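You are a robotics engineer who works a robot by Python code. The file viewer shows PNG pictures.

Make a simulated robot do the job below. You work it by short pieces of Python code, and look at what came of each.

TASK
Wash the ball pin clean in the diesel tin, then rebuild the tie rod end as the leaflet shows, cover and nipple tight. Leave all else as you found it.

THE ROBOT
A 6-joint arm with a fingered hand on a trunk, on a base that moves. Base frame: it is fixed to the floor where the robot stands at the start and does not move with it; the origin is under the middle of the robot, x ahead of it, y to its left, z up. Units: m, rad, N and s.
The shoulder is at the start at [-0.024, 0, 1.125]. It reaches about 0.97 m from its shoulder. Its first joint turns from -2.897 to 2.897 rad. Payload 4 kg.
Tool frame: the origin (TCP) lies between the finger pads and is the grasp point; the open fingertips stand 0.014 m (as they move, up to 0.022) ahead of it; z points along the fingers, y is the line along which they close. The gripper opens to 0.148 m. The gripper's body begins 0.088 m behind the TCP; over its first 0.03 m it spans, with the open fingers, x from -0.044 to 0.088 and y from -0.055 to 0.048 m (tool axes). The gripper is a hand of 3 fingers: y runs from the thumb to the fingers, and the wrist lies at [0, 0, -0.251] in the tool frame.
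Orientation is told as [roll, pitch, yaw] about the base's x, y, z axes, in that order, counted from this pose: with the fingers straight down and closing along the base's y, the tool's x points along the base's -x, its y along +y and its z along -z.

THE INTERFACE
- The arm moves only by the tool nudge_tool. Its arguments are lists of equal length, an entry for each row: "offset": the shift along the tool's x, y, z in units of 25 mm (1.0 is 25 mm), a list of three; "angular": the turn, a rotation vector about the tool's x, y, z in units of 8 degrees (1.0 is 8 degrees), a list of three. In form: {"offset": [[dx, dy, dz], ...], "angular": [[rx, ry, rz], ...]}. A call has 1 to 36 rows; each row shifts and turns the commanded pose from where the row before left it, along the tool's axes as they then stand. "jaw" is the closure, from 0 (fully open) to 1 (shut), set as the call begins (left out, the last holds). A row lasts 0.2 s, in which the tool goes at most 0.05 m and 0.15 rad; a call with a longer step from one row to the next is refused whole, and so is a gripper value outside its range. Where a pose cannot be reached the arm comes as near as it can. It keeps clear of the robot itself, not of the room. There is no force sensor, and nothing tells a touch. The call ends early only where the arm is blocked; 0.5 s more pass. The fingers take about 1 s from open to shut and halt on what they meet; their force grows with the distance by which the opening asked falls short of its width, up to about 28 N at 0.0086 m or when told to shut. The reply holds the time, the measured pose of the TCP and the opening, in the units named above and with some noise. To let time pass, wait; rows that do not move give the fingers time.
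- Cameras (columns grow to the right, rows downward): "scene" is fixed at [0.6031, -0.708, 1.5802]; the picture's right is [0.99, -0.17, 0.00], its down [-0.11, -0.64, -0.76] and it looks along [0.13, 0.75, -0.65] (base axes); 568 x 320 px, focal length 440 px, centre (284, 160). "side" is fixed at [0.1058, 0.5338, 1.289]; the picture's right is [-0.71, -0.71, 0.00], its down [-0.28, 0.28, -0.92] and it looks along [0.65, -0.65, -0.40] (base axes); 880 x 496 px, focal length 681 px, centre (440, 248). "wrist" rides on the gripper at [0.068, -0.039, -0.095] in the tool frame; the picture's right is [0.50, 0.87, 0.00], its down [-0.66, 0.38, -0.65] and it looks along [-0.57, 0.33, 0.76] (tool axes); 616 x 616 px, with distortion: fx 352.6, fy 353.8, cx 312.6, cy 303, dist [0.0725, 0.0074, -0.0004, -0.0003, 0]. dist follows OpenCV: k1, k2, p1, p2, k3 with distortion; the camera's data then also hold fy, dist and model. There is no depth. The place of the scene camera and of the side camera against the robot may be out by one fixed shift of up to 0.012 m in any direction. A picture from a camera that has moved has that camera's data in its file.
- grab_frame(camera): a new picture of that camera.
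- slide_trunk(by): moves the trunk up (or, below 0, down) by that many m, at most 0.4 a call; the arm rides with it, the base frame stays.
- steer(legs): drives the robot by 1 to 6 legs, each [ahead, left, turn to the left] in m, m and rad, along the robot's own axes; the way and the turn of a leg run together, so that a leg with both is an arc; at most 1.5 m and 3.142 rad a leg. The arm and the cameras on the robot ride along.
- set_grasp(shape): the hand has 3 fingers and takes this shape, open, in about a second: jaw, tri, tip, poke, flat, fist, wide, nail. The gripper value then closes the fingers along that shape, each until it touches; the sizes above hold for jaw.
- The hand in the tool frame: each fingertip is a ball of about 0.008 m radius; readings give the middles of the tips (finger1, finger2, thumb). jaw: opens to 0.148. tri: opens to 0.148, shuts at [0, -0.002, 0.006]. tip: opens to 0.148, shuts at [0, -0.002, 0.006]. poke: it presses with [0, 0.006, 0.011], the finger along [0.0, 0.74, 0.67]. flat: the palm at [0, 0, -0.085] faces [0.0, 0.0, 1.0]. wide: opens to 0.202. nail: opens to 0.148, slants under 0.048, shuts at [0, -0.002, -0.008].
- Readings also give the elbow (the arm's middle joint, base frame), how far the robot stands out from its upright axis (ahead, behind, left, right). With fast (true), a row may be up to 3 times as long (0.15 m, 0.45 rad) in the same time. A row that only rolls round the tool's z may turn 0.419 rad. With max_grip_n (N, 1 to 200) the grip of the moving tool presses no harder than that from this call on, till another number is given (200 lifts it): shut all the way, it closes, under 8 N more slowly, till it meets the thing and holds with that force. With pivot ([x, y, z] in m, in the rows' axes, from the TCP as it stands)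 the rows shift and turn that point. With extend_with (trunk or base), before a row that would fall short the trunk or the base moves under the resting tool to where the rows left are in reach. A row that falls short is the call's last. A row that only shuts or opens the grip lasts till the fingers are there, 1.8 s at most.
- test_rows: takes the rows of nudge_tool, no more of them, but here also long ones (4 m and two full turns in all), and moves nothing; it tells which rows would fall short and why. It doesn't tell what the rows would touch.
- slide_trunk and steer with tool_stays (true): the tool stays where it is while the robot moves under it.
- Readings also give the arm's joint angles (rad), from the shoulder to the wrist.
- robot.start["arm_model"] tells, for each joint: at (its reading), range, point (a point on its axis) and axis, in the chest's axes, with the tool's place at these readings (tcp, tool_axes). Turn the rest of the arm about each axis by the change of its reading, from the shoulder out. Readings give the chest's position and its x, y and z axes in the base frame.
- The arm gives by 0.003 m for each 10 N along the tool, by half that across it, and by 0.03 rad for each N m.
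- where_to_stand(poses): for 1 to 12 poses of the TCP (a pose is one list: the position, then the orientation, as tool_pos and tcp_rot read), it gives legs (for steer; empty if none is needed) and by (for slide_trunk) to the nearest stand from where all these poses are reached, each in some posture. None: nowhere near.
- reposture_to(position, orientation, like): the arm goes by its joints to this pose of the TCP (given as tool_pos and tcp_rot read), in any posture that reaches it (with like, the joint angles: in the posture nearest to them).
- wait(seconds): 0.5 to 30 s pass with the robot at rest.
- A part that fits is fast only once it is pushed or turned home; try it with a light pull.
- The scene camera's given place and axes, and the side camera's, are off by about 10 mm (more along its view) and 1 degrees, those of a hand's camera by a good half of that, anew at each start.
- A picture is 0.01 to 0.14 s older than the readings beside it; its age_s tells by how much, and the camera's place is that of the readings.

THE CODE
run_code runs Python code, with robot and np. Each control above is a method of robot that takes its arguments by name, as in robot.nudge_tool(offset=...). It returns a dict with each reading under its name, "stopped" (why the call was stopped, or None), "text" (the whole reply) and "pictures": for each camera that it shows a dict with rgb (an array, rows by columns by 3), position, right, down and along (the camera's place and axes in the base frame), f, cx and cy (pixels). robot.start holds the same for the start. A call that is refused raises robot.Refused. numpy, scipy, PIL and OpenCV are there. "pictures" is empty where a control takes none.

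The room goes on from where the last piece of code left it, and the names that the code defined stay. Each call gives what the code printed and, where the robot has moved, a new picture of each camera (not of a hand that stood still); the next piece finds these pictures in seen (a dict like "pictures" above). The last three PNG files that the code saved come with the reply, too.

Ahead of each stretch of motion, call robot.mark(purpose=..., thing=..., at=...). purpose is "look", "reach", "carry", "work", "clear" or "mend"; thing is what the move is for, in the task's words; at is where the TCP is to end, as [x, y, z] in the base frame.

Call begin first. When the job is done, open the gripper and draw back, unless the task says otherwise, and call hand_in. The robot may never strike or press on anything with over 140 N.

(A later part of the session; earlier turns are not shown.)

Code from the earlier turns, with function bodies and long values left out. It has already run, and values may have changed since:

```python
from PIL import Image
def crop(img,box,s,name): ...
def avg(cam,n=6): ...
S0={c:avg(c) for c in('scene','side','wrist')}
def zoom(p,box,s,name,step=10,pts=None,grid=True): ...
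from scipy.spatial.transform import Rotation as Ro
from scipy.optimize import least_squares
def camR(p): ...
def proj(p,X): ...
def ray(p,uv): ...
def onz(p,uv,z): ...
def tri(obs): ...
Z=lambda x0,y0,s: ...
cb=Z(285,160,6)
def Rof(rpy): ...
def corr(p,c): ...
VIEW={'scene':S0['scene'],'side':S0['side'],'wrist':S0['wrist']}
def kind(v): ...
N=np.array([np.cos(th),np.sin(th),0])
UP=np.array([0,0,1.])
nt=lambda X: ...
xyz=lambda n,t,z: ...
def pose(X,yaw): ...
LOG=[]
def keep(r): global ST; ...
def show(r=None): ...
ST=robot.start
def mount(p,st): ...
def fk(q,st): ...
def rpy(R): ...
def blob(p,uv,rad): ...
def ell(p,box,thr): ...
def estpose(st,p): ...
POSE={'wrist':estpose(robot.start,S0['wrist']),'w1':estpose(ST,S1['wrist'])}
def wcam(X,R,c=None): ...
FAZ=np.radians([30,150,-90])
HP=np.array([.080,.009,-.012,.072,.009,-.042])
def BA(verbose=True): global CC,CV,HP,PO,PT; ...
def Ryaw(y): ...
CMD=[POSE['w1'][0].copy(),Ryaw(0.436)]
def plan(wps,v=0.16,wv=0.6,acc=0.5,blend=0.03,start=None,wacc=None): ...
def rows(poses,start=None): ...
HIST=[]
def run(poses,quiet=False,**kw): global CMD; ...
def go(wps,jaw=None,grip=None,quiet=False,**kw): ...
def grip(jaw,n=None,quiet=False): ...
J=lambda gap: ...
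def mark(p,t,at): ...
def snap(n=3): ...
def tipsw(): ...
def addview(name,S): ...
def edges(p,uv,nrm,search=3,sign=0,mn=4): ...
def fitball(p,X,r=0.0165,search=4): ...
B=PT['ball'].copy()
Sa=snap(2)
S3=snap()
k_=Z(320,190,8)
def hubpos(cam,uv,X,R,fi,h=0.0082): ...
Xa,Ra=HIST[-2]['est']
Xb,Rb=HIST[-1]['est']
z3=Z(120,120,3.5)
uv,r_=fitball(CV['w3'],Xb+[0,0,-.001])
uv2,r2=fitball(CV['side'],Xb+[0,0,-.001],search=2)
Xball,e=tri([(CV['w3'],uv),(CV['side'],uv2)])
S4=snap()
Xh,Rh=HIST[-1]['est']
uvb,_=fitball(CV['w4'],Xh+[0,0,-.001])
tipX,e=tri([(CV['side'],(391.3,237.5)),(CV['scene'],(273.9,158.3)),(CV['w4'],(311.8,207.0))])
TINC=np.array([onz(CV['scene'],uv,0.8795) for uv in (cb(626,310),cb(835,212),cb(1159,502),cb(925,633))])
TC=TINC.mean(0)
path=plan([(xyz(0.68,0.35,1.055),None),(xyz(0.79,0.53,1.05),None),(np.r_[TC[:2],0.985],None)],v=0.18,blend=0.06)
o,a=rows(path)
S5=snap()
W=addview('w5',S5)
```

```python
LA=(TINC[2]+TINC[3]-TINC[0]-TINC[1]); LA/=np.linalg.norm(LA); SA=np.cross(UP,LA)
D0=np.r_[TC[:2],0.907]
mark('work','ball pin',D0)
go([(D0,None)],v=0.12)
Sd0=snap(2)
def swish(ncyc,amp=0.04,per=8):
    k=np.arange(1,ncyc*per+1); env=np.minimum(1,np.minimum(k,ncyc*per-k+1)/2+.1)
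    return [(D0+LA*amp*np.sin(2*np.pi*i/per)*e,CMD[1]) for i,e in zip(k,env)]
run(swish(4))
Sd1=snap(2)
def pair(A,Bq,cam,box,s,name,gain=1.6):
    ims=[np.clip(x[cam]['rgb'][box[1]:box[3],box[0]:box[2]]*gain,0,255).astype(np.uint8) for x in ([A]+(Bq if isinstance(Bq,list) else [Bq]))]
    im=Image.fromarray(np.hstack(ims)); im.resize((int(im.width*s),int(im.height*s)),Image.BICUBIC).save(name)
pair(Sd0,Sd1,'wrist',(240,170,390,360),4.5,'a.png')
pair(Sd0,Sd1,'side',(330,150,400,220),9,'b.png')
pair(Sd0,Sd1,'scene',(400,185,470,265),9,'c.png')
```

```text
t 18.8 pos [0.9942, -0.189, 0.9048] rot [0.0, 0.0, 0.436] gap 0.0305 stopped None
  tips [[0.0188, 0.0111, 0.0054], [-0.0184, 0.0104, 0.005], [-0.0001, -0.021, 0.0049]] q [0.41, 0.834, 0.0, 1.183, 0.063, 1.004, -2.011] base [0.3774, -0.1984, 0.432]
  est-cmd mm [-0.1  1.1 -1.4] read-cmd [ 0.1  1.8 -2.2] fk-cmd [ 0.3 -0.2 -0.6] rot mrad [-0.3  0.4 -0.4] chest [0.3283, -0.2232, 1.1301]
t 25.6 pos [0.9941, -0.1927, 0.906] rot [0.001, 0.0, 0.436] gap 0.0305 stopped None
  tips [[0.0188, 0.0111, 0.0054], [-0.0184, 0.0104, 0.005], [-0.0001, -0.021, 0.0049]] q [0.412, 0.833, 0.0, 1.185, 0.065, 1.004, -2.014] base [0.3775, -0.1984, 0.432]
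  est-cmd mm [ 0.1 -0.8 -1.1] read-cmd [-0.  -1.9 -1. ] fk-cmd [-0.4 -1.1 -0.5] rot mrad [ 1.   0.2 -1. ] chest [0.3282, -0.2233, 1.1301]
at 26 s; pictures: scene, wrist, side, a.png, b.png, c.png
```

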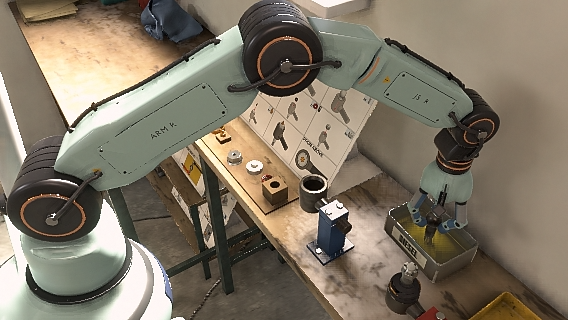

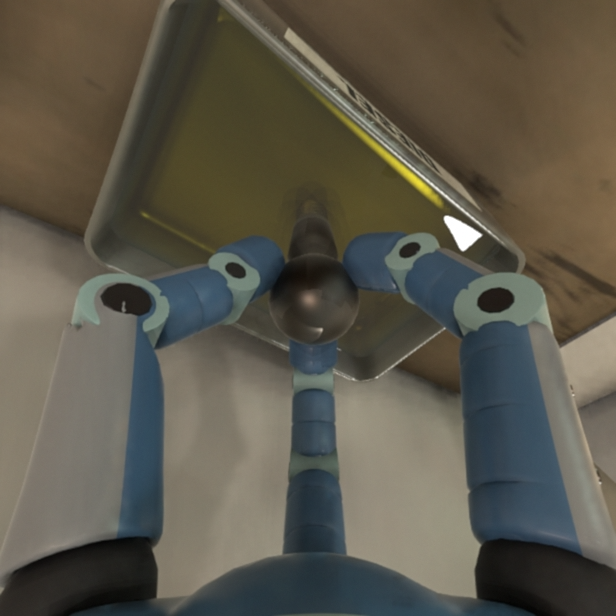

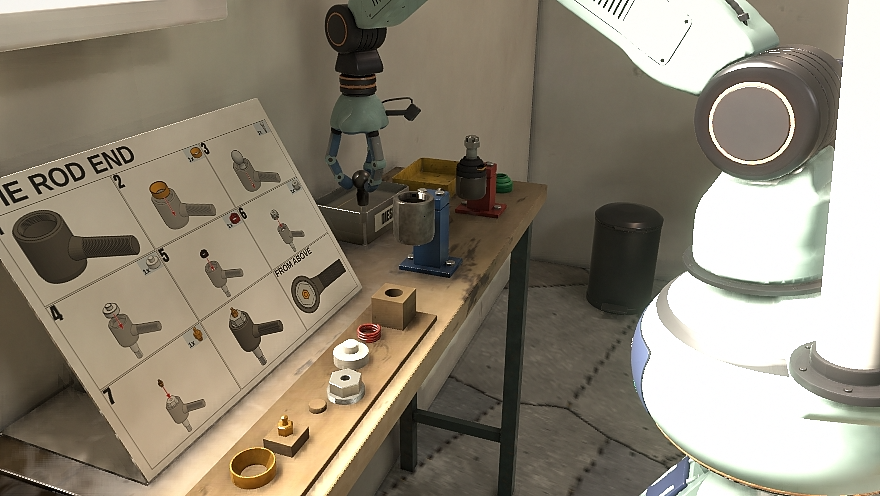

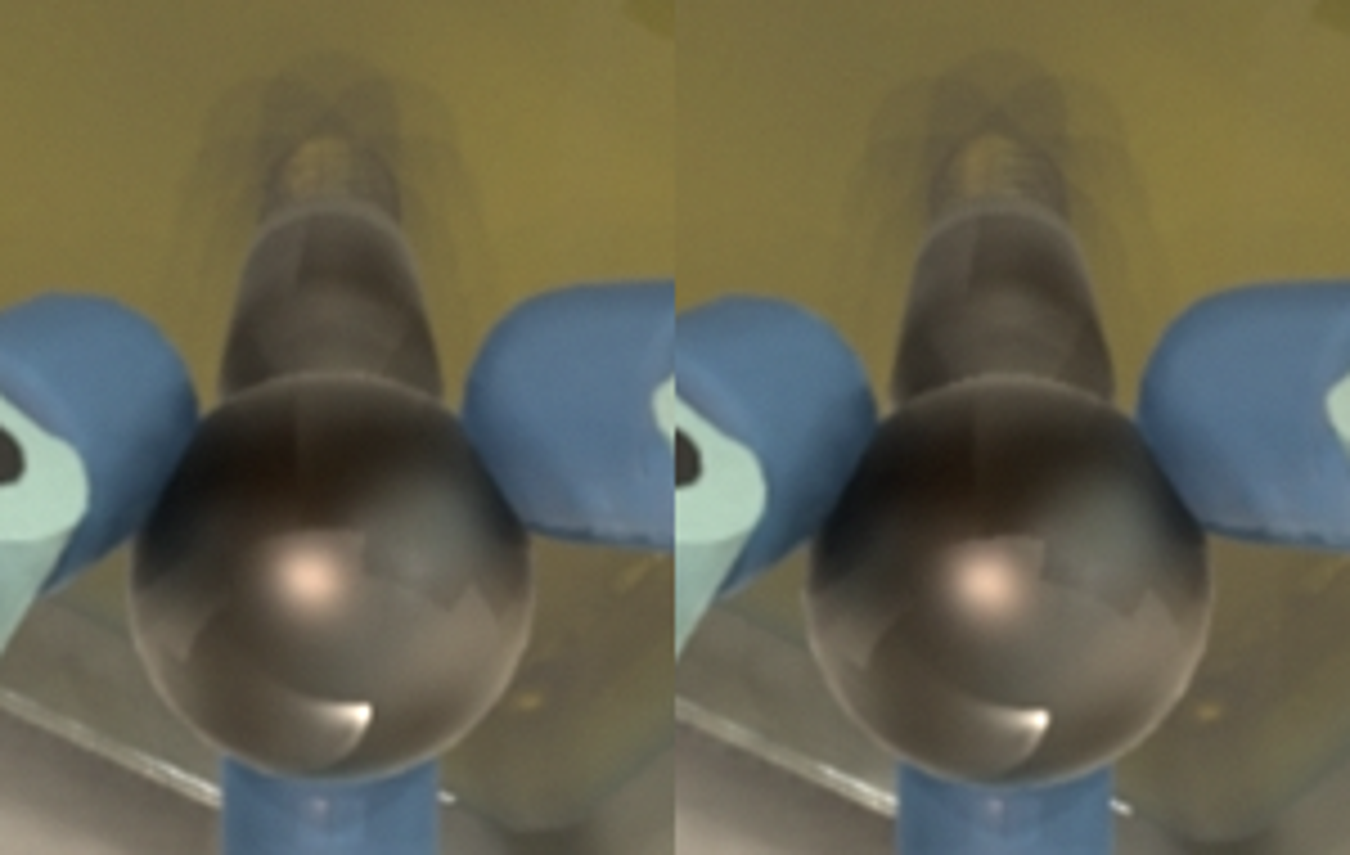

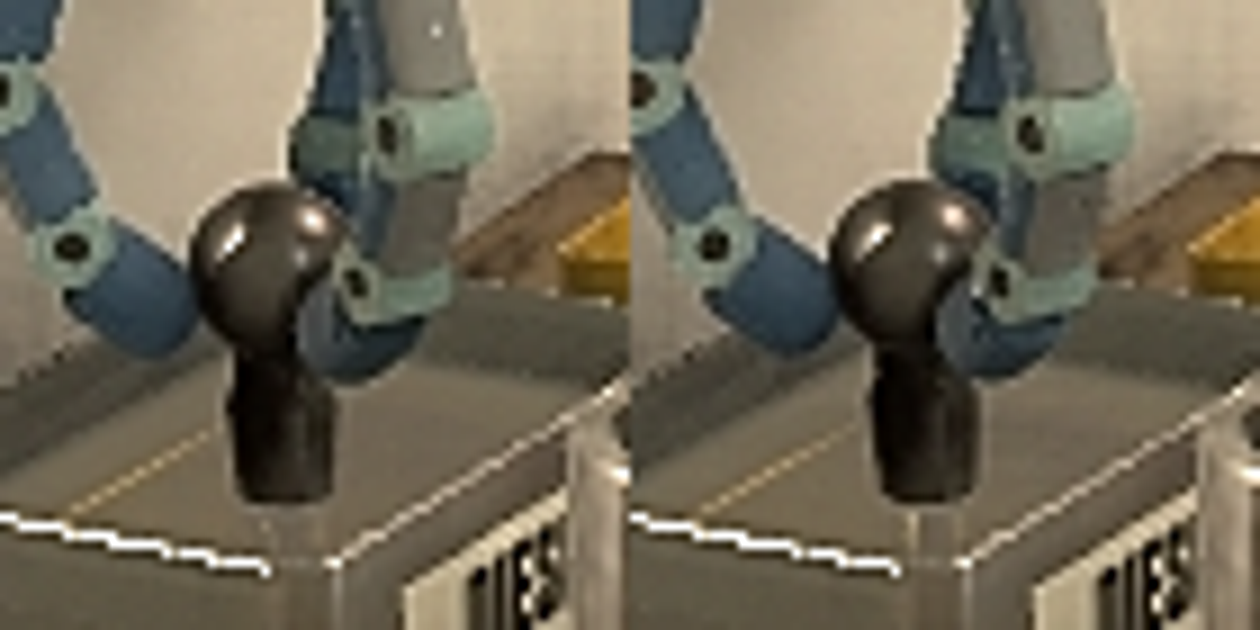

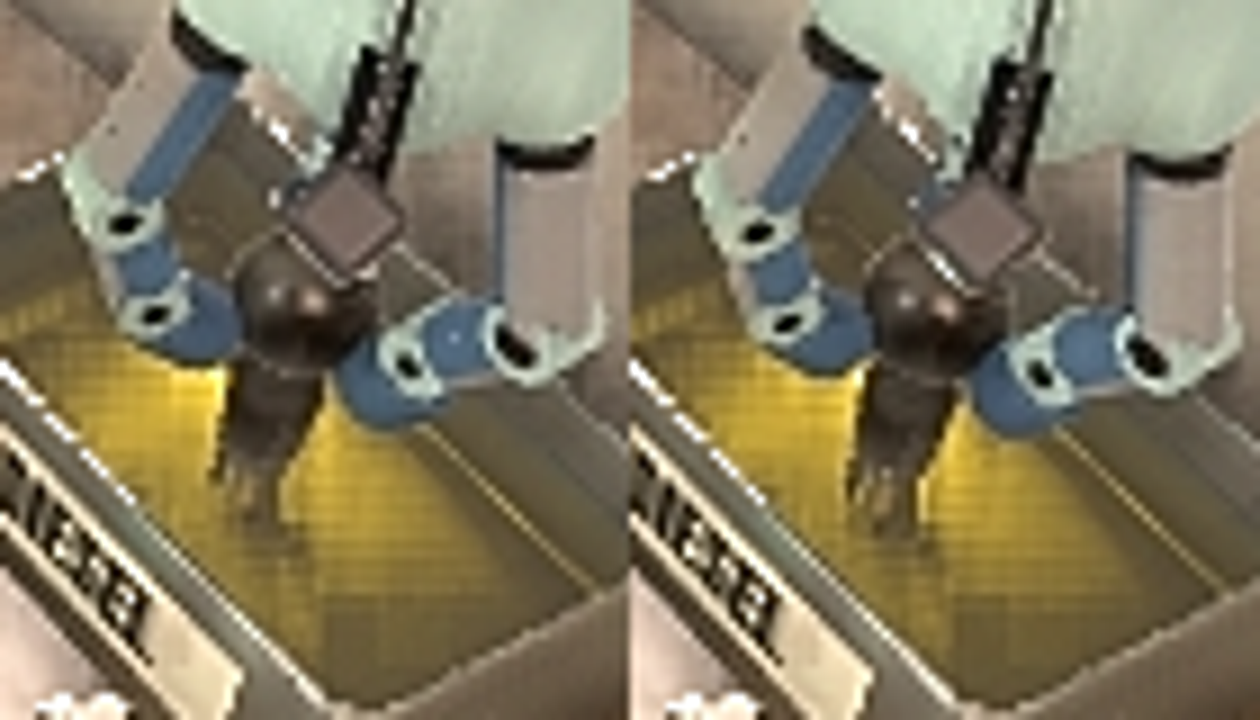

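```python
def mean(S,cam,b): return S[cam]['rgb'][b[1]:b[3],b[0]:b[2]].reshape(-1,3).mean(0).round(1)
for nm,b in dict(ballR=(330,305,345,320),ballT=(315,265,335,280),taper=(305,220,320,232),thread=(304,202,320,211),finger=(360,245,380,260),liq=(220,80,260,120),wall=(200,420,240,460)).items():
    print(nm,[mean(S,'wrist',b).tolist() for S in (S5,Sd0,Sd1)])
for nm,b in dict(liq=(432,250,445,258),tab=(360,260,380,280)).items():
    print(nm,[mean(S,'scene',b).tolist() for S in (S0,S4,S5,Sd0,Sd1)])
def tile(lst,name,H=900):
    ims=[]
    for S,cam,b,gain in lst:
        im=Image.fromarray(np.clip(S[cam]['rgb'][b[1]:b[3],b[0]:b[2]]*float(gain),0,255).astype(np.uint8)); ims.append(np.array(im.resize((int(im.width*H/im.height),H),Image.LANCZOS)))
    Image.fromarray(np.hstack(ims)).save(name)
tile([(S4,'wrist',(285,188,345,262),1.8),(S5,'wrist',(285,188,345,262),2.8)],'a.png',800)
tile([(S4,'side',(374,162,408,244),1.5),(S5,'side',(345,120,375,184),2.2),(S0,'side',(452,128,490,205),1.8)],'b.png')
tile([(S4,'scene',(260,120,286,164),1.5),(S5,'scene',(425,180,455,224),2.2),(S0,'scene',(388,258,424,300),1.5)],'c.png',700)
```

```text
ballR [[78.5, 72.5, 61.7], [77.0, 71.4, 60.9], [75.9, 70.5, 60.3]]
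ballT [[37.5, 33.5, 26.1], [31.1, 27.5, 21.6], [30.3, 27.0, 20.9]]
taper [[49.8, 43.7, 35.3], [48.1, 43.6, 35.9], [47.9, 43.4, 35.6]]
thread [[82.9, 75.8, 66.5], [68.6, 61.8, 43.2], [68.6, 61.9, 43.2]]
finger [[59.8, 76.6, 91.5], [55.6, 72.0, 86.6], [55.3, 71.5, 86.0]]
liq [[72.1, 65.1, 44.8], [69.8, 64.5, 39.8], [69.2, 64.0, 39.5]]
wall [[135.5, 128.6, 111.4], [124.9, 117.7, 102.9], [124.0, 116.9, 102.3]]
liq [[81.2, 68.8, 43.0], [79.4, 67.3, 42.4], [79.5, 67.4, 42.3], [74.2, 63.6, 35.9], [74.1, 63.1, 34.0]]
tab [[167.3, 147.5, 130.6], [157.6, 139.3, 123.7], [159.5, 141.5, 126.4], [156.3, 138.5, 123.7], [156.4, 138.5, 123.6]]
at 26 s; pictures: a.png, b.png, c.png
```

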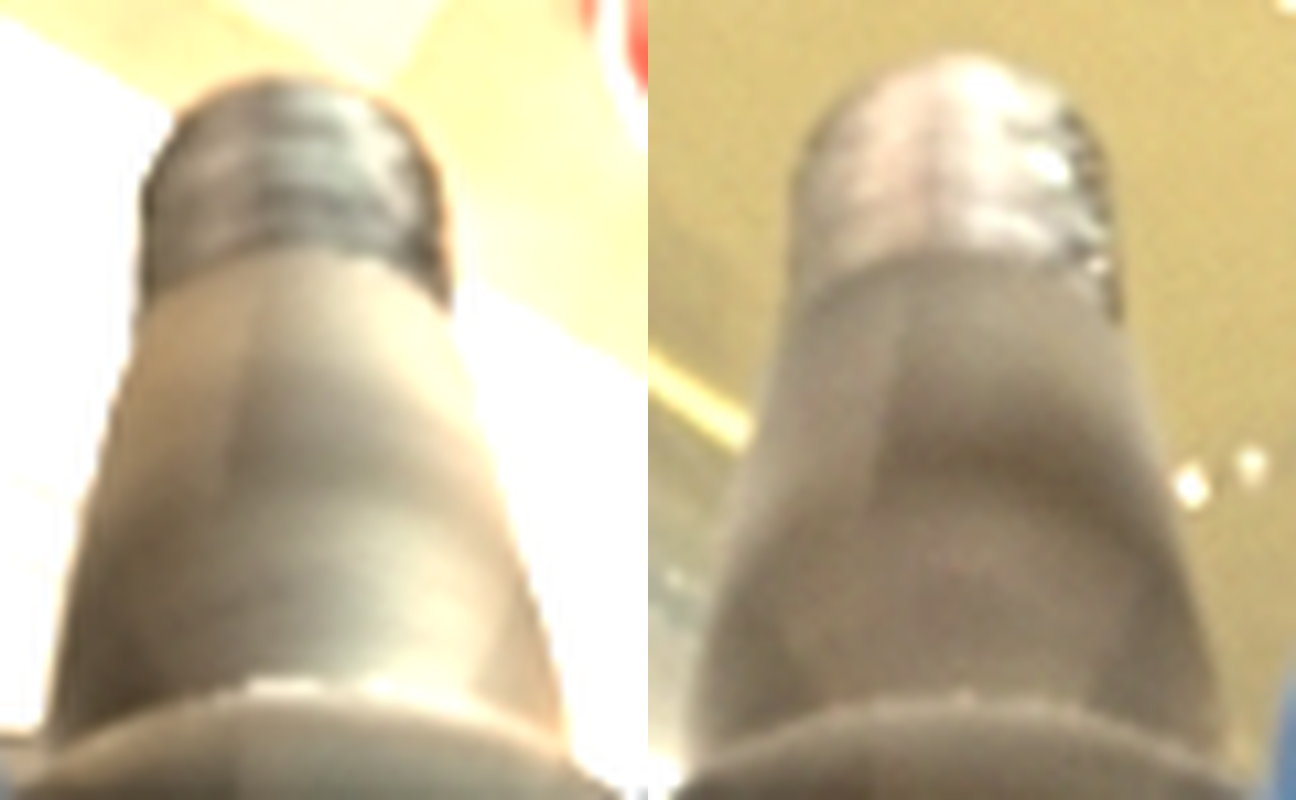

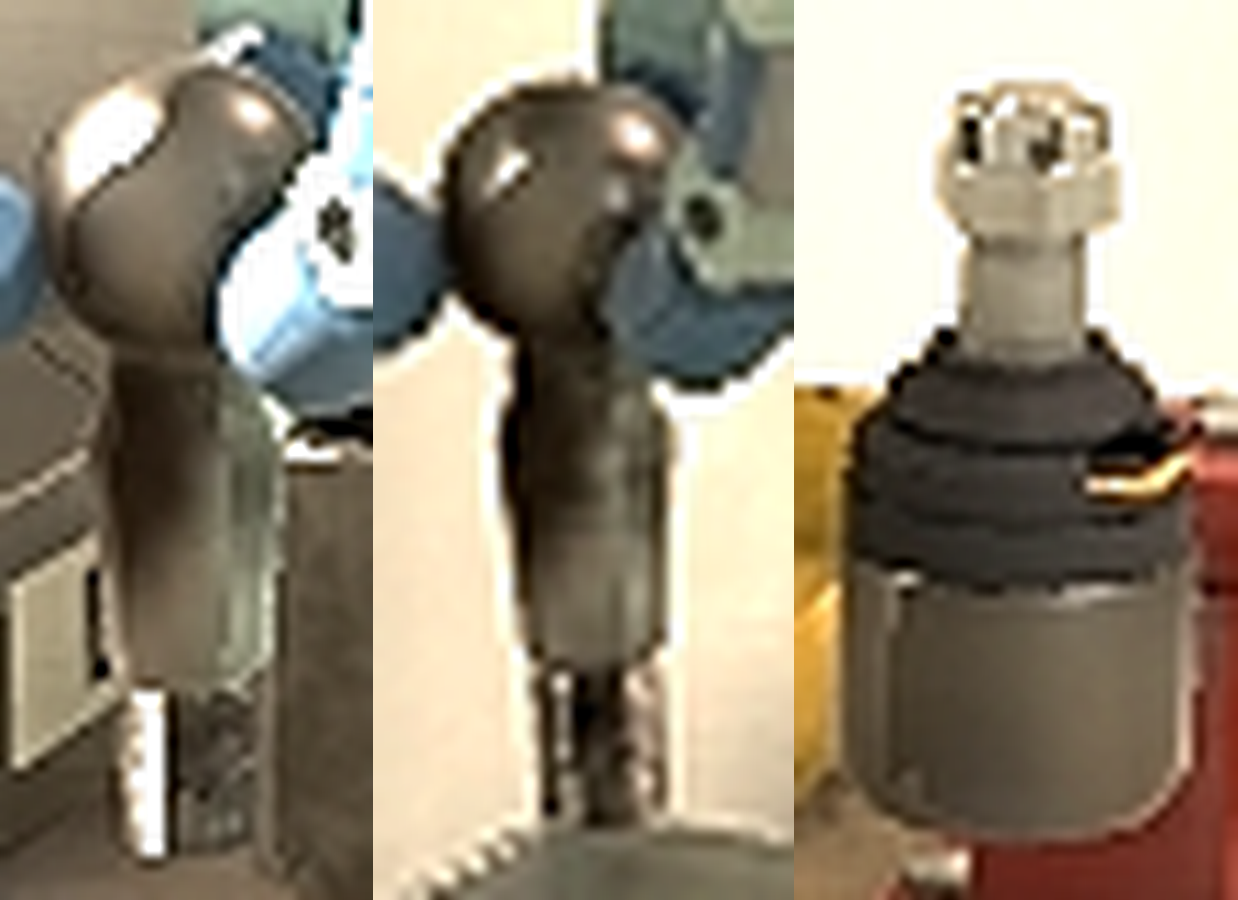

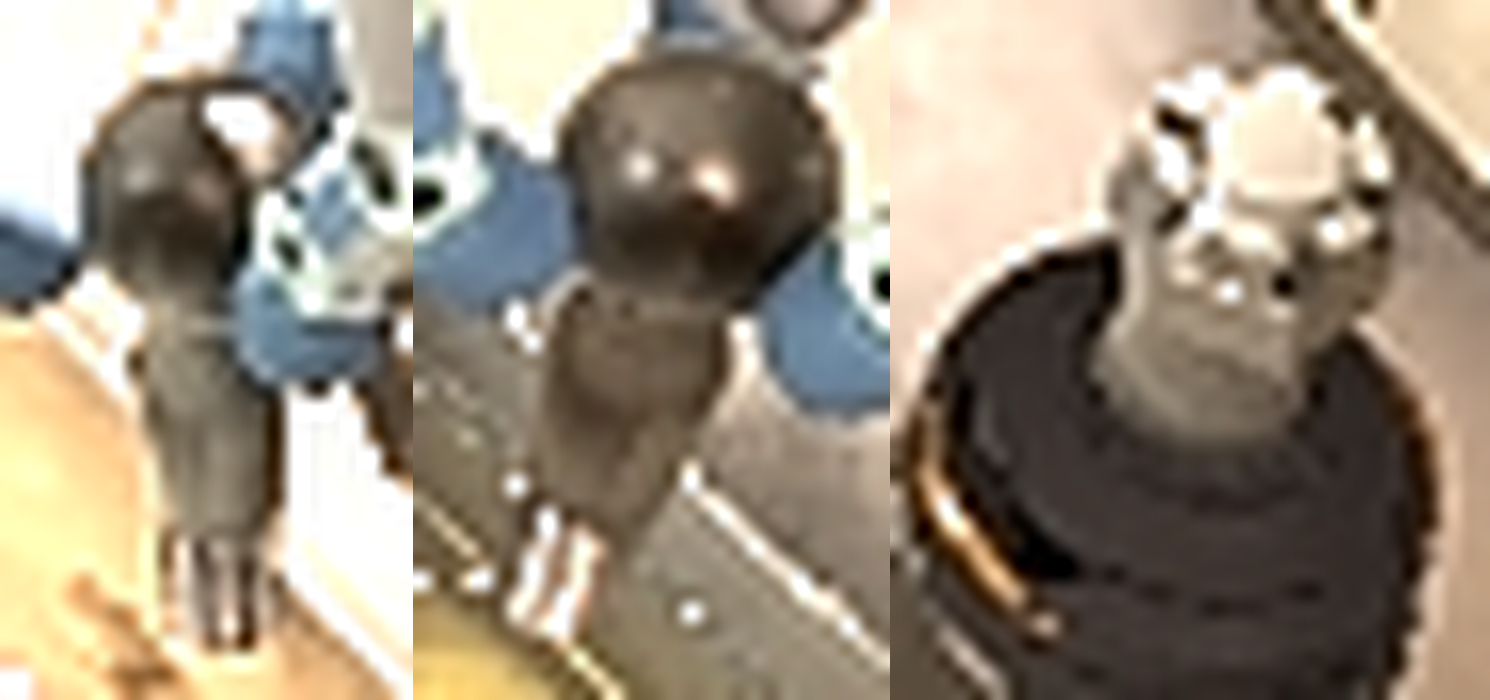

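```python
D0=np.r_[TC[:2],0.9045]
mark('work','ball pin',np.r_[TC[:2],0.985])
sw=swish(3)
run(sw+plan([(np.r_[TC[:2],0.985],None)],v=0.12,start=list(sw[-1])))
S6=snap()
pair(S5,S6,'wrist',(255,180,375,350),5.4,'a.png',2.2)
pair(S5,S6,'side',(335,115,385,190),12,'b.png',2)
pair(S5,S6,'scene',(405,175,480,265),8,'c.png',1.8)
for nm,b in dict(ballR=(330,305,345,320),ballT=(315,265,335,280),taper=(305,220,320,232),thread=(304,198,320,208),finger=(360,245,380,260),liq=(220,80,260,120),wall=(200,420,240,460)).items():
    print(nm,[mean(S,'wrist',b).tolist() for S in (S5,S6)])
```

```text
t 31.7 pos [0.9947, -0.192, 0.984] rot [0.0, 0.0, 0.436] gap 0.0301 stopped None
  tips [[0.0188, 0.0111, 0.0054], [-0.0189, 0.01, 0.0049], [-0.0001, -0.021, 0.0049]] q [0.417, 0.74, 0.0, 1.129, 0.059, 1.152, -2.009] base [0.3775, -0.1984, 0.432]
  est-cmd mm [ 0.4  0.1 -0.3] read-cmd [ 0.6 -1.2 -1. ] fk-cmd [ 0.7 -0.6 -0.9] rot mrad [-0.2 -0.7 -0.6] chest [0.3282, -0.2233, 1.1301]
ballR [[78.5, 72.5, 61.7], [74.8, 69.5, 59.4]]
ballT [[37.5, 33.5, 26.1], [32.9, 28.7, 22.0]]
taper [[49.8, 43.7, 35.3], [49.6, 43.6, 35.1]]
thread [[87.2, 79.9, 70.3], [89.3, 83.6, 74.3]]
finger [[59.8, 76.6, 91.5], [58.1, 74.6, 88.9]]
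liq [[72.1, 65.1, 44.8], [75.6, 68.7, 39.5]]
wall [[135.5, 128.6, 111.4], [132.2, 125.3, 108.5]]
at 32 s; pictures: scene, wrist, side, a.png, b.png, c.png
```

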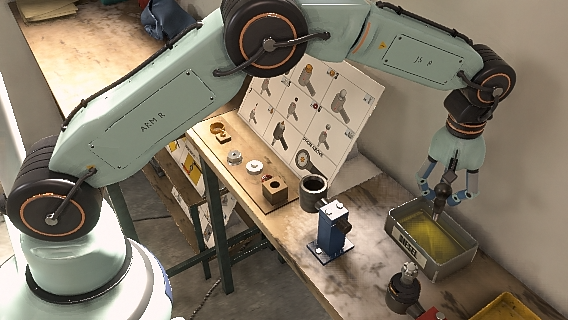

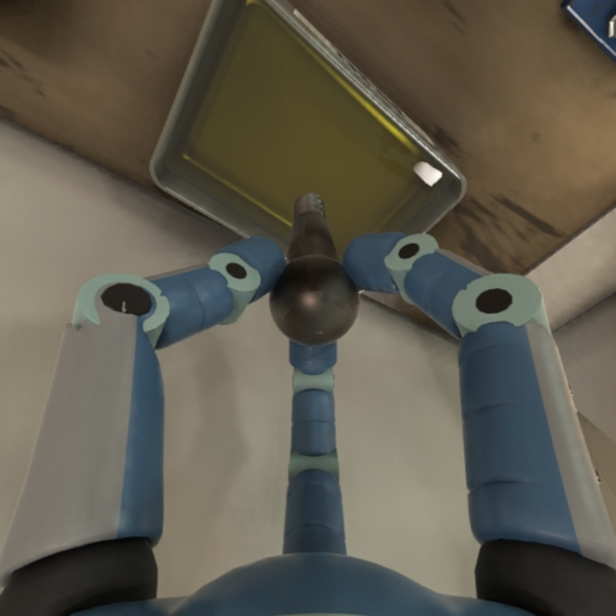

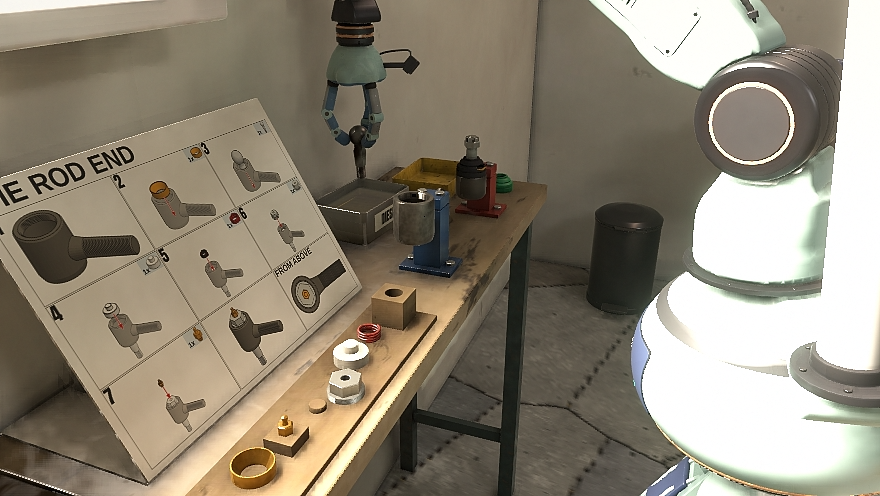

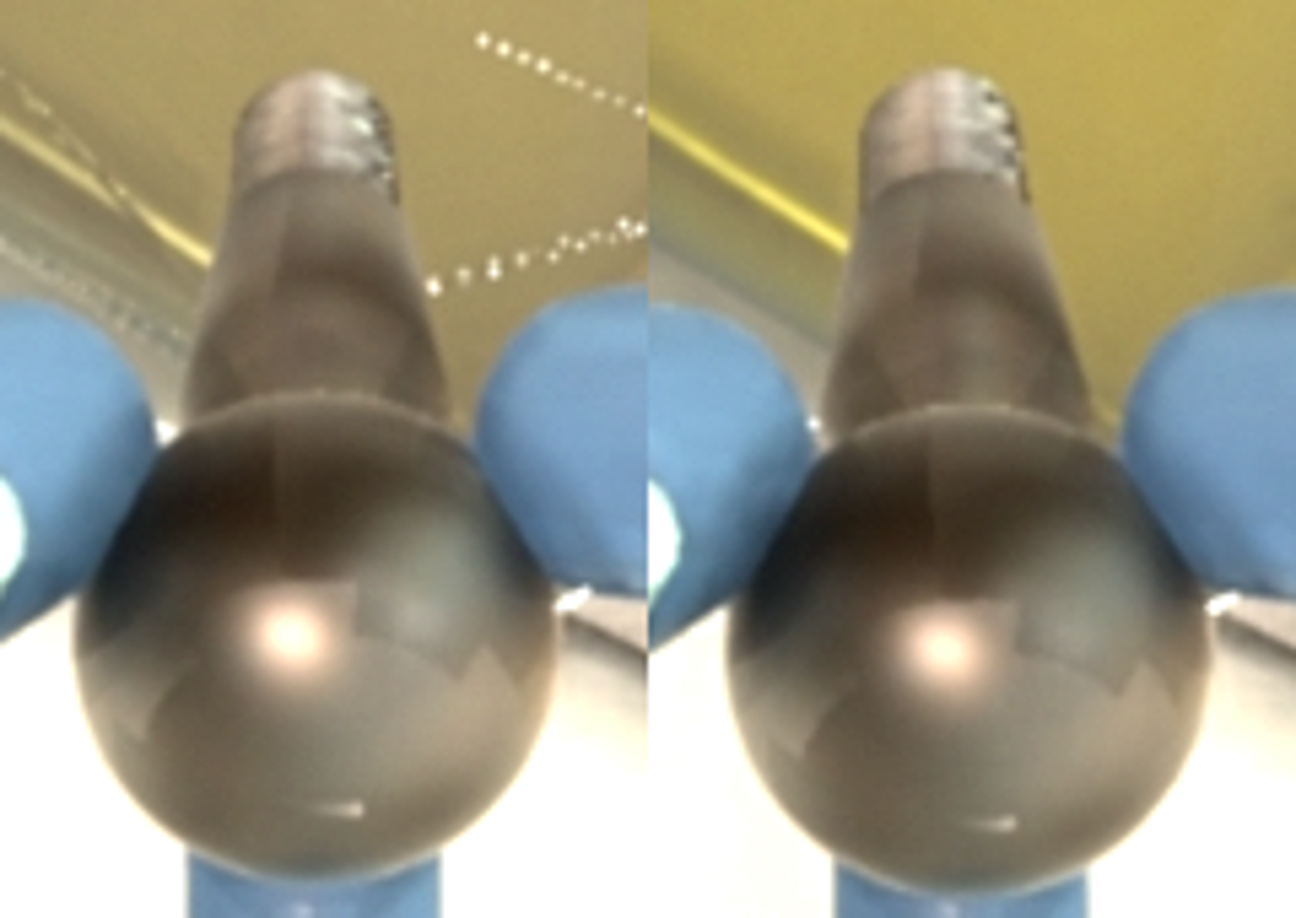

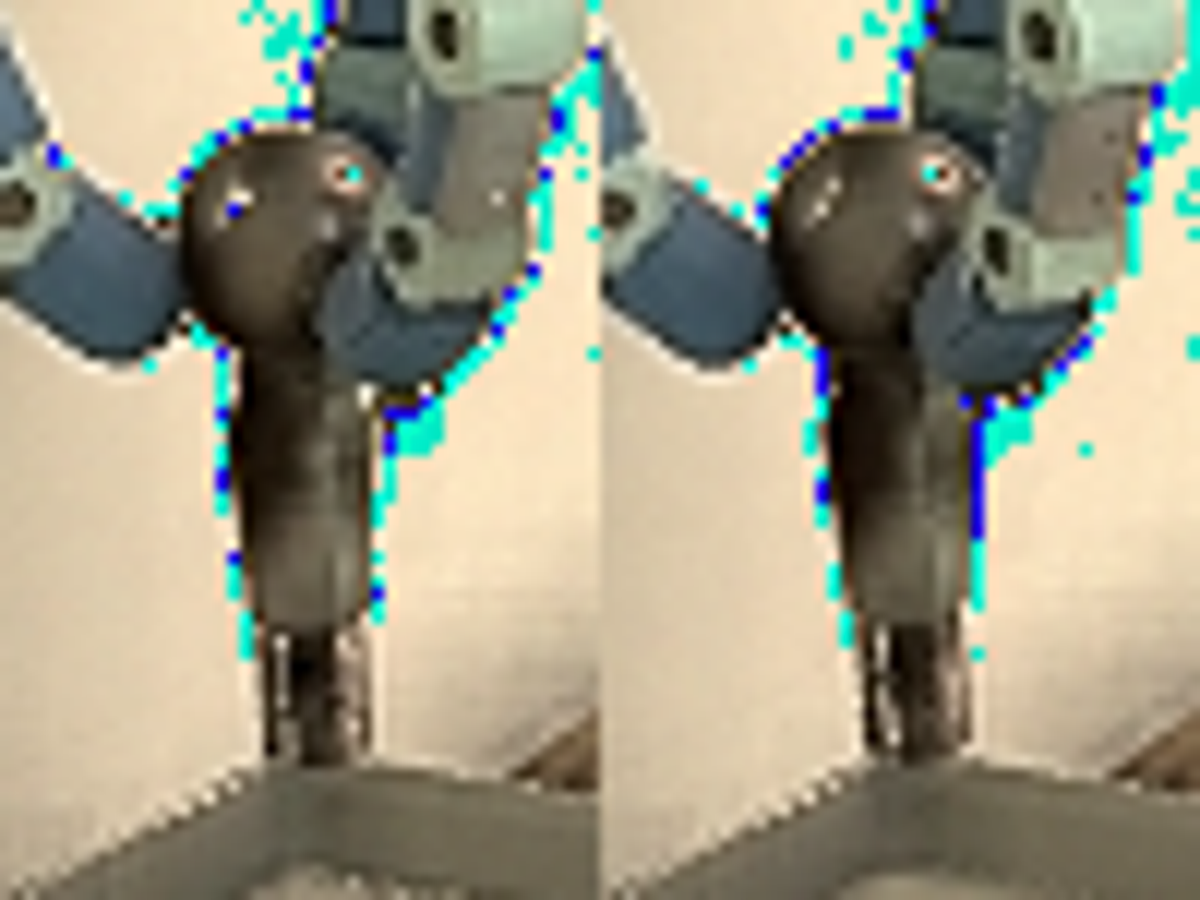

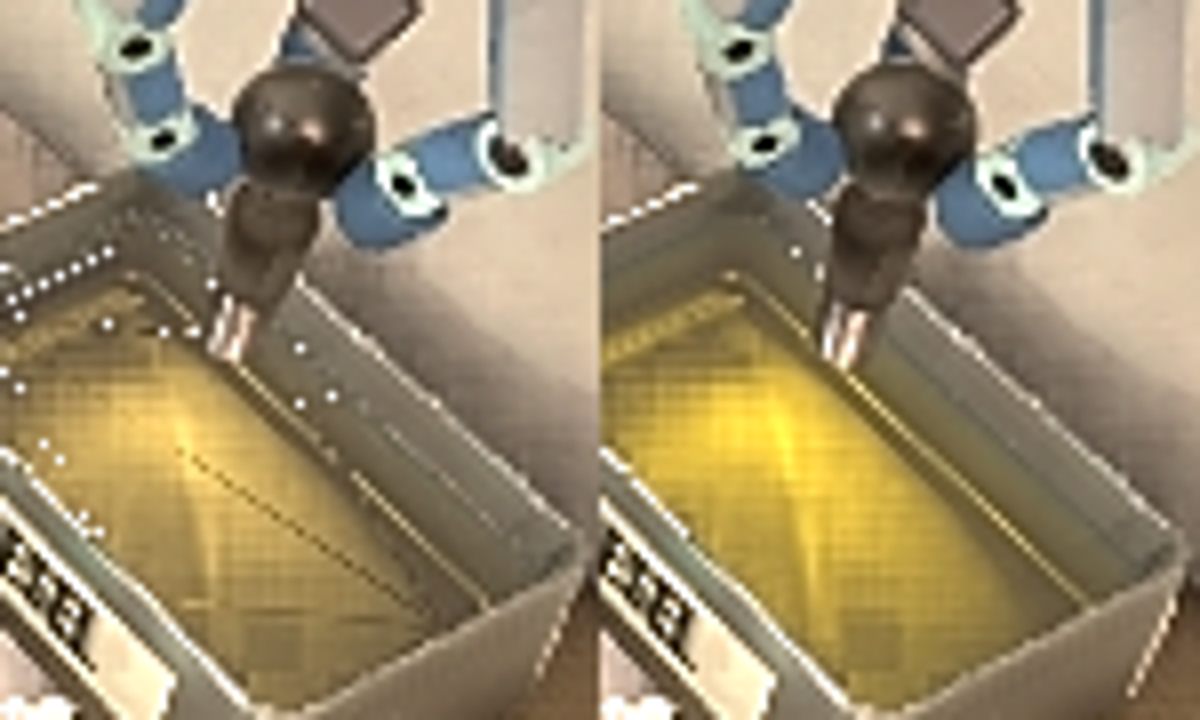

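```python
addview('w6',S6)
VIEW['wd']=Sd1['wrist']; POSE['wd']=HIST[-2]['est']; CV['wd']=wcam(*POSE['wd']); CV['wd']['rgb']=Sd1['wrist']['rgb']
def rrect(c,ang,a,b,r,z,n=12):
    L=np.array([np.cos(ang),np.sin(ang),0]); Sx=np.cross(UP,L); P_=[];Nn=[]
    for sx,sy,a0 in((1,1,0),(-1,1,90),(-1,-1,180),(1,-1,270)):
        for t in np.radians(np.linspace(a0,a0+90,4)):
            nn=np.cos(t)*L+np.sin(t)*Sx; P_.append(np.r_[c[:2],z]+sx*(a-r)*L+sy*(b-r)*Sx+r*nn); Nn.append(nn)
    out=[];on=[]
    for i in range(16):
        out.append(P_[i]);on.append(Nn[i])
        if i%4==3:
            for u in np.linspace(0,1,n+2)[1:-1]: out.append(P_[i]*(1-u)+P_[(i+1)%16]*u); on.append(Nn[i])
    return np.array(out),np.array(on)
ang=np.arctan2(LA[1],LA[0]); print(np.degrees(ang))
Pq,_=rrect(TC,ang,0.081,0.055,0.012,0.8795)
def br(p,g): q=dict(p); q['rgb']=np.clip(p['rgb']*float(g),0,255).astype(np.uint8); return q
zoom(br(CV['wd'],1.8),(70,0,540,400),2.8,'a.png',20,pts=proj(CV['wd'],Pq)-.5)
zoom(br(CV['w6'],1.8),(130,0,490,320),3.6,'b.png',20,pts=proj(CV['w6'],Pq)-.5)
zoom(br(S0['scene'],1.6),(375,185,490,290),10,'c.png',pts=proj(CV['scene'],Pq)-.5)
```

```text
-71.71109960304284
at 32 s; pictures: a.png, b.png, c.png
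```

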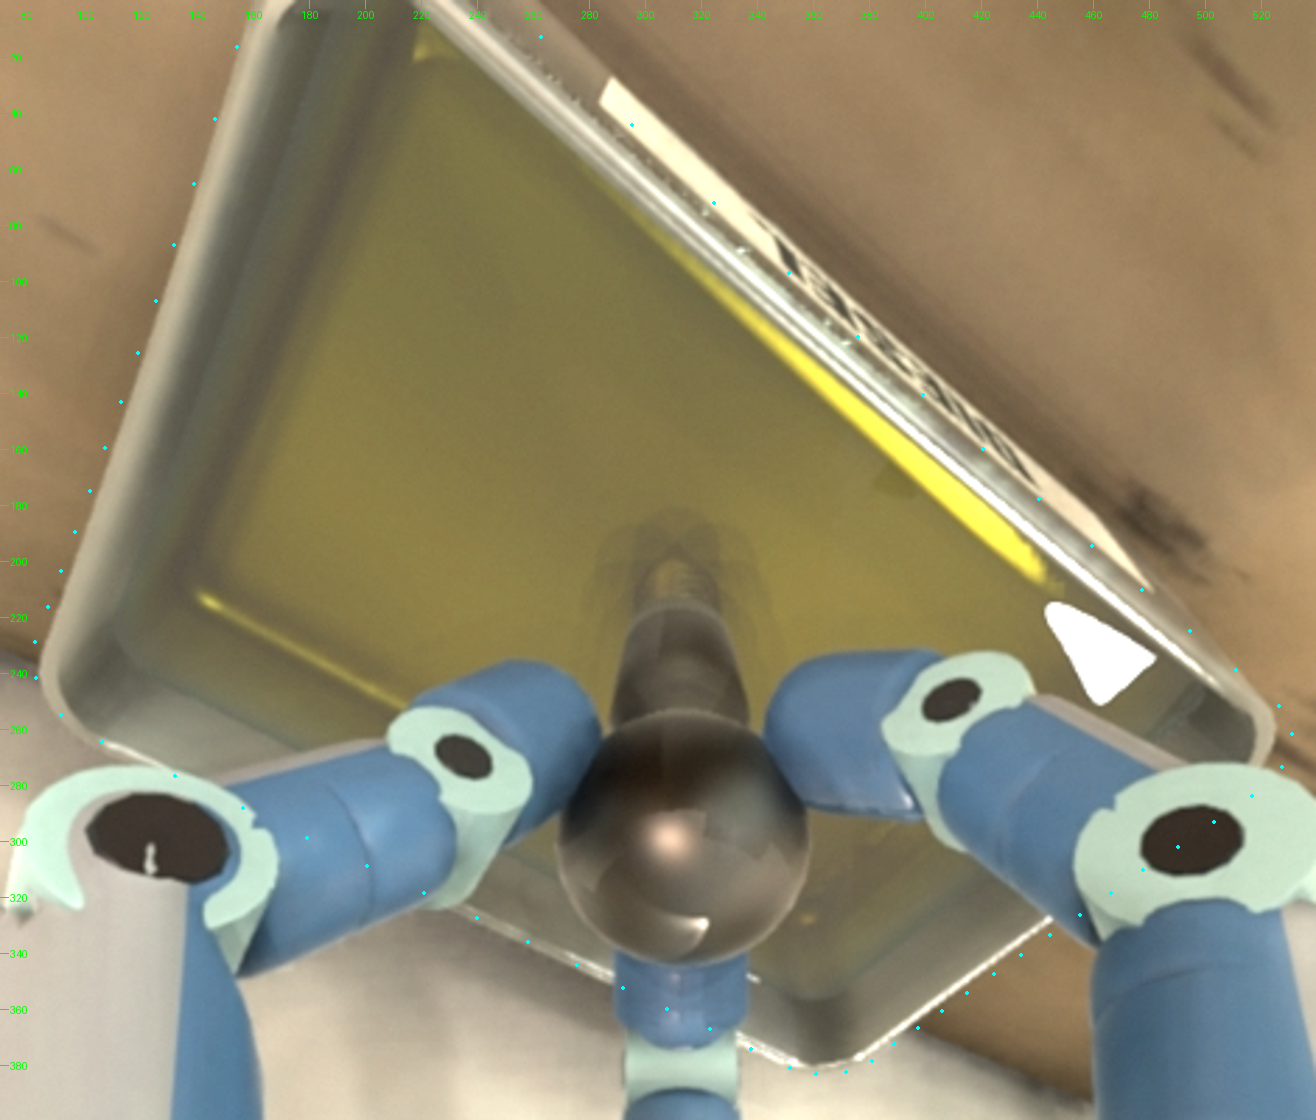

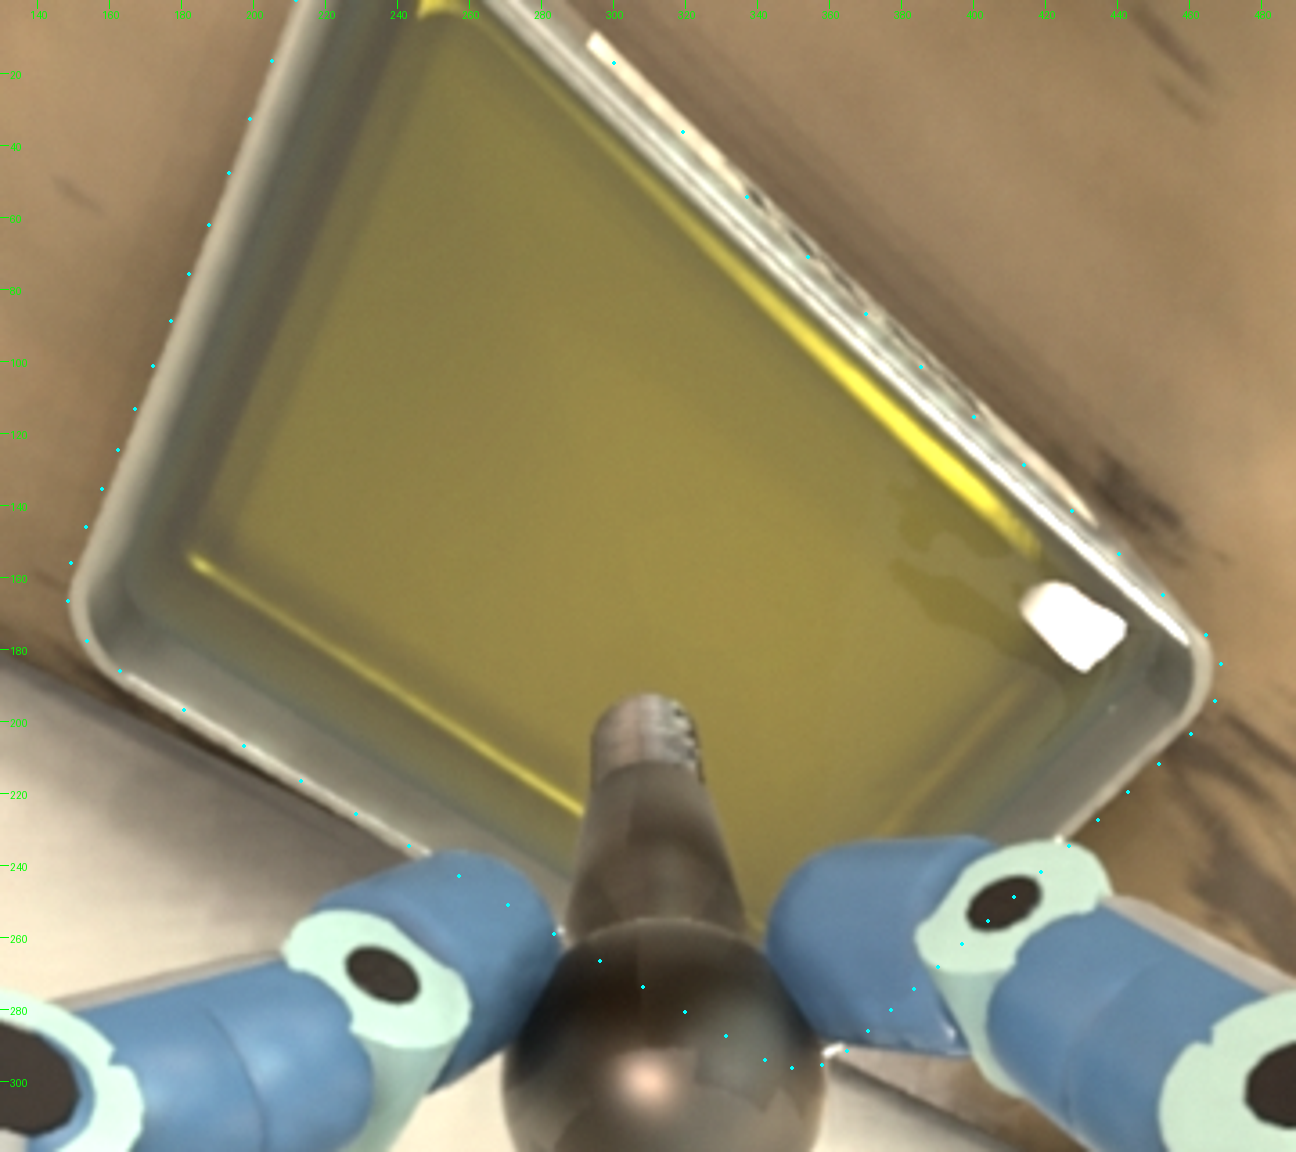

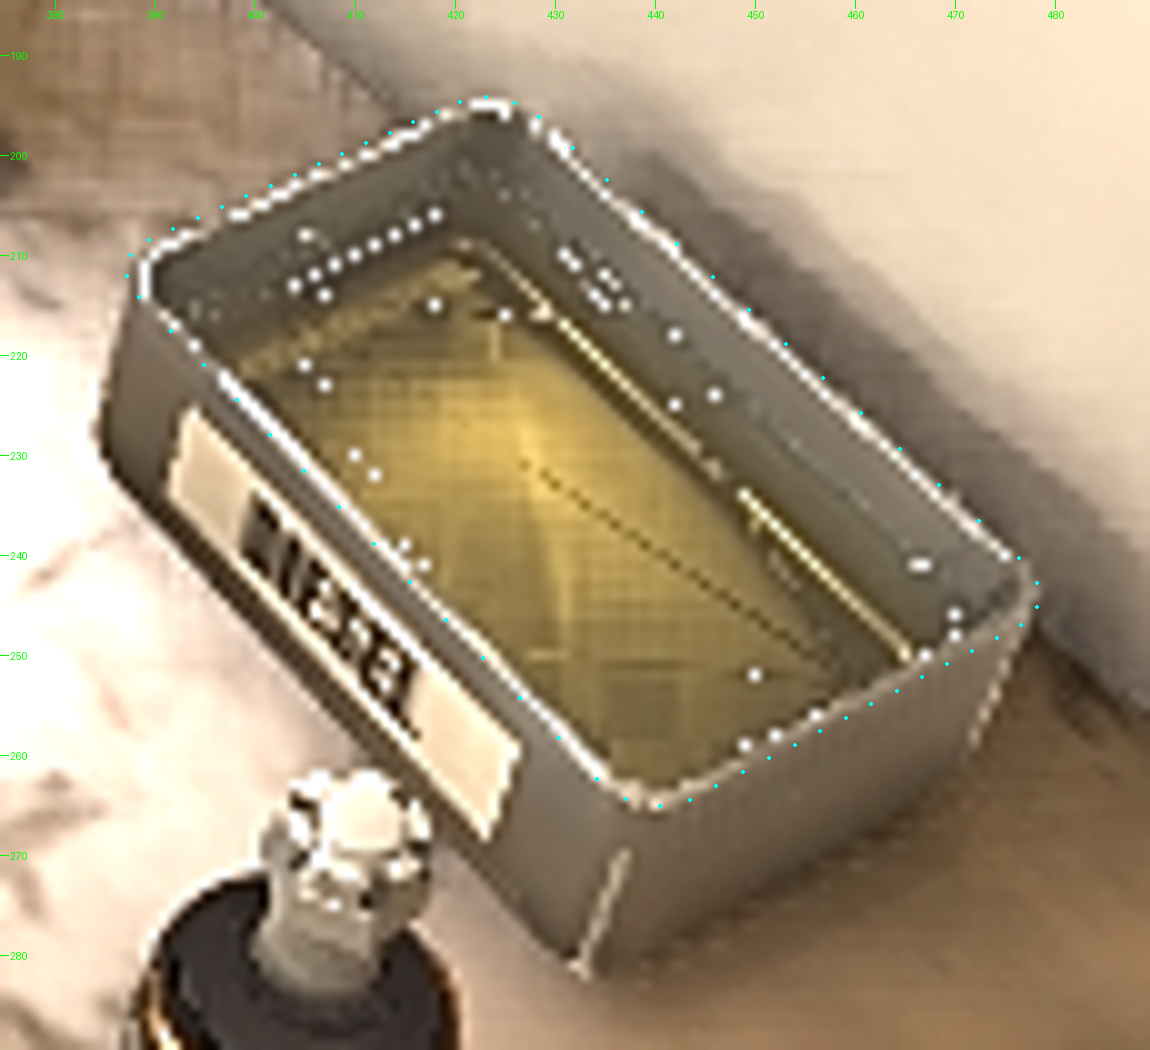

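```python
TC2=TC+0.001*SA*np.sign(SA@N)+0.0003*LA; SA=SA*np.sign(SA@N)
def ik(X,R,q0):
    idx=[0,1,3,4,5,6]
    def res(v):
        q=np.zeros(7);q[idx]=v; Xf,Rf=fk(q,ST); return np.r_[Xf-X,0.3*Ro.from_matrix(Rf@R.T).as_rotvec()]
    s=least_squares(res,np.array(q0)[idx]); q=np.zeros(7);q[idx]=s.x; return q,np.linalg.norm(s.fun)
def trace(poses,q0=None,every=1):
    q=np.array(q0 if q0 is not None else ST['joint angles'])
    for i,(X,R) in enumerate(poses):
        q,e=ik(X,R,q)
        if i%every==0 or i==len(poses)-1: print(i,q.round(2),round(e,4))
    return q
PHI=np.radians(79)
def Rtilt(yaw,phi=PHI): return Ryaw(yaw)@Ro.from_rotvec([phi,0,0]).as_matrix()
print(Rtilt(0.436)@np.array([0,np.sin(PHI),np.cos(PHI)]), Rtilt(0.436)[:,2])
q0=LOG[6]['joint angles']; print(q0)
for yaw in(0.436,0.7,0.95):
    print('yaw',yaw); trace(plan([(B,Rtilt(yaw))],start=[B,Ryaw(0.436)]),q0,2)
# pin in hand now
Xh,Rh=HIST[-1]['est']
uvb,_=fitball(CV['w6'],Xh); uvs,_=fitball(dict(CV['side'],rgb=S6['side']['rgb']),Xh,search=2); uvc,_=fitball(dict(CV['scene'],rgb=S6['scene']['rgb']),Xh,search=2)
Xb_,e=tri([(CV['w6'],uvb),(CV['side'],uvs),(CV['scene'],uvc)]); print(Rh.T@(Xb_-Xh),e)
print(Rh.T@(onz(CV['w6'],(309.3,205.5),Xb_[2]-0.072)-Xh), Rh.T@(onz(CV['w6'],uvb,Xb_[2])-Xh))
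```

```text
[ 0. -0. -1.] [ 0.4146 -0.8898 -0.1908]
[-0.119, 0.346, 0.0, 2.166, -0.035, 0.497, -1.422]
yaw 0.436
0 [-0.14  0.35  0.    2.16 -0.11  0.5  -1.34] 0.0
2 [-0.26  0.39  0.    2.13 -0.48  0.61 -0.9 ] 0.0
4 [-0.38  0.46  0.    2.08 -0.7   0.8  -0.61] 0.0
6 [-0.47  0.57  0.    2.01 -0.81  1.   -0.44] 0.0
8 [-0.54  0.69  0.    1.92 -0.88  1.21 -0.34] 0.0
10 [-0.59  0.83  0.    1.83 -0.92  1.41 -0.27] 0.0
12 [-0.61  0.96  0.    1.74 -0.96  1.6  -0.23] 0.0
13 [-0.61  0.98  0.    1.73 -0.96  1.63 -0.23] 0.0
yaw 0.7
0 [-0.14  0.35  0.    2.17 -0.11  0.49 -1.34] 0.0
2 [-0.27  0.37  0.    2.16 -0.53  0.57 -0.88] 0.0
4 [-0.4   0.44  0.    2.14 -0.81  0.73 -0.56] 0.0
6 [-0.5   0.53  0.    2.1  -0.96  0.92 -0.37] 0.0
8 [-0.58  0.65  0.    2.05 -1.05  1.12 -0.26] 0.0
10 [-0.64  0.78  0.    2.   -1.11  1.32 -0.18] 0.0
12 [-0.67  0.91  0.    1.94 -1.15  1.5  -0.14] 0.0
13 [-0.67  0.93  0.    1.93 -1.16  1.53 -0.13] 0.0
yaw 0.95
0 [-0.14  0.35  0.    2.17 -0.11  0.49 -1.34] 0.0
2 [-0.27  0.36  0.    2.19 -0.58  0.53 -0.86] 0.0
4 [-0.4   0.41  0.    2.2  -0.93  0.67 -0.5 ] 0.0
6 [-0.52  0.5   0.    2.2  -1.13  0.86 -0.28] 0.0
8 [-0.61  0.61  0.    2.18 -1.24  1.05 -0.15] 0.0
10 [-0.68  0.75  0.    2.15 -1.32  1.25 -0.07] 0.0
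12 [-0.71  0.88  0.    2.12 -1.37  1.44 -0.01] 0.0
13 [-0.71  0.9   0.    2.11 -1.38  1.47 -0.01] 0.0
[-0.0002  0.001   0.0005] [array([ 0.9, -1.9]), array([-0.1,  0. ]), array([ 0.3, -0.3])]
[ 0.0009 -0.0025  0.0725] [-0.0011  0.0011  0.0005]
at 32 s; pictures: none, as the robot has not moved
```

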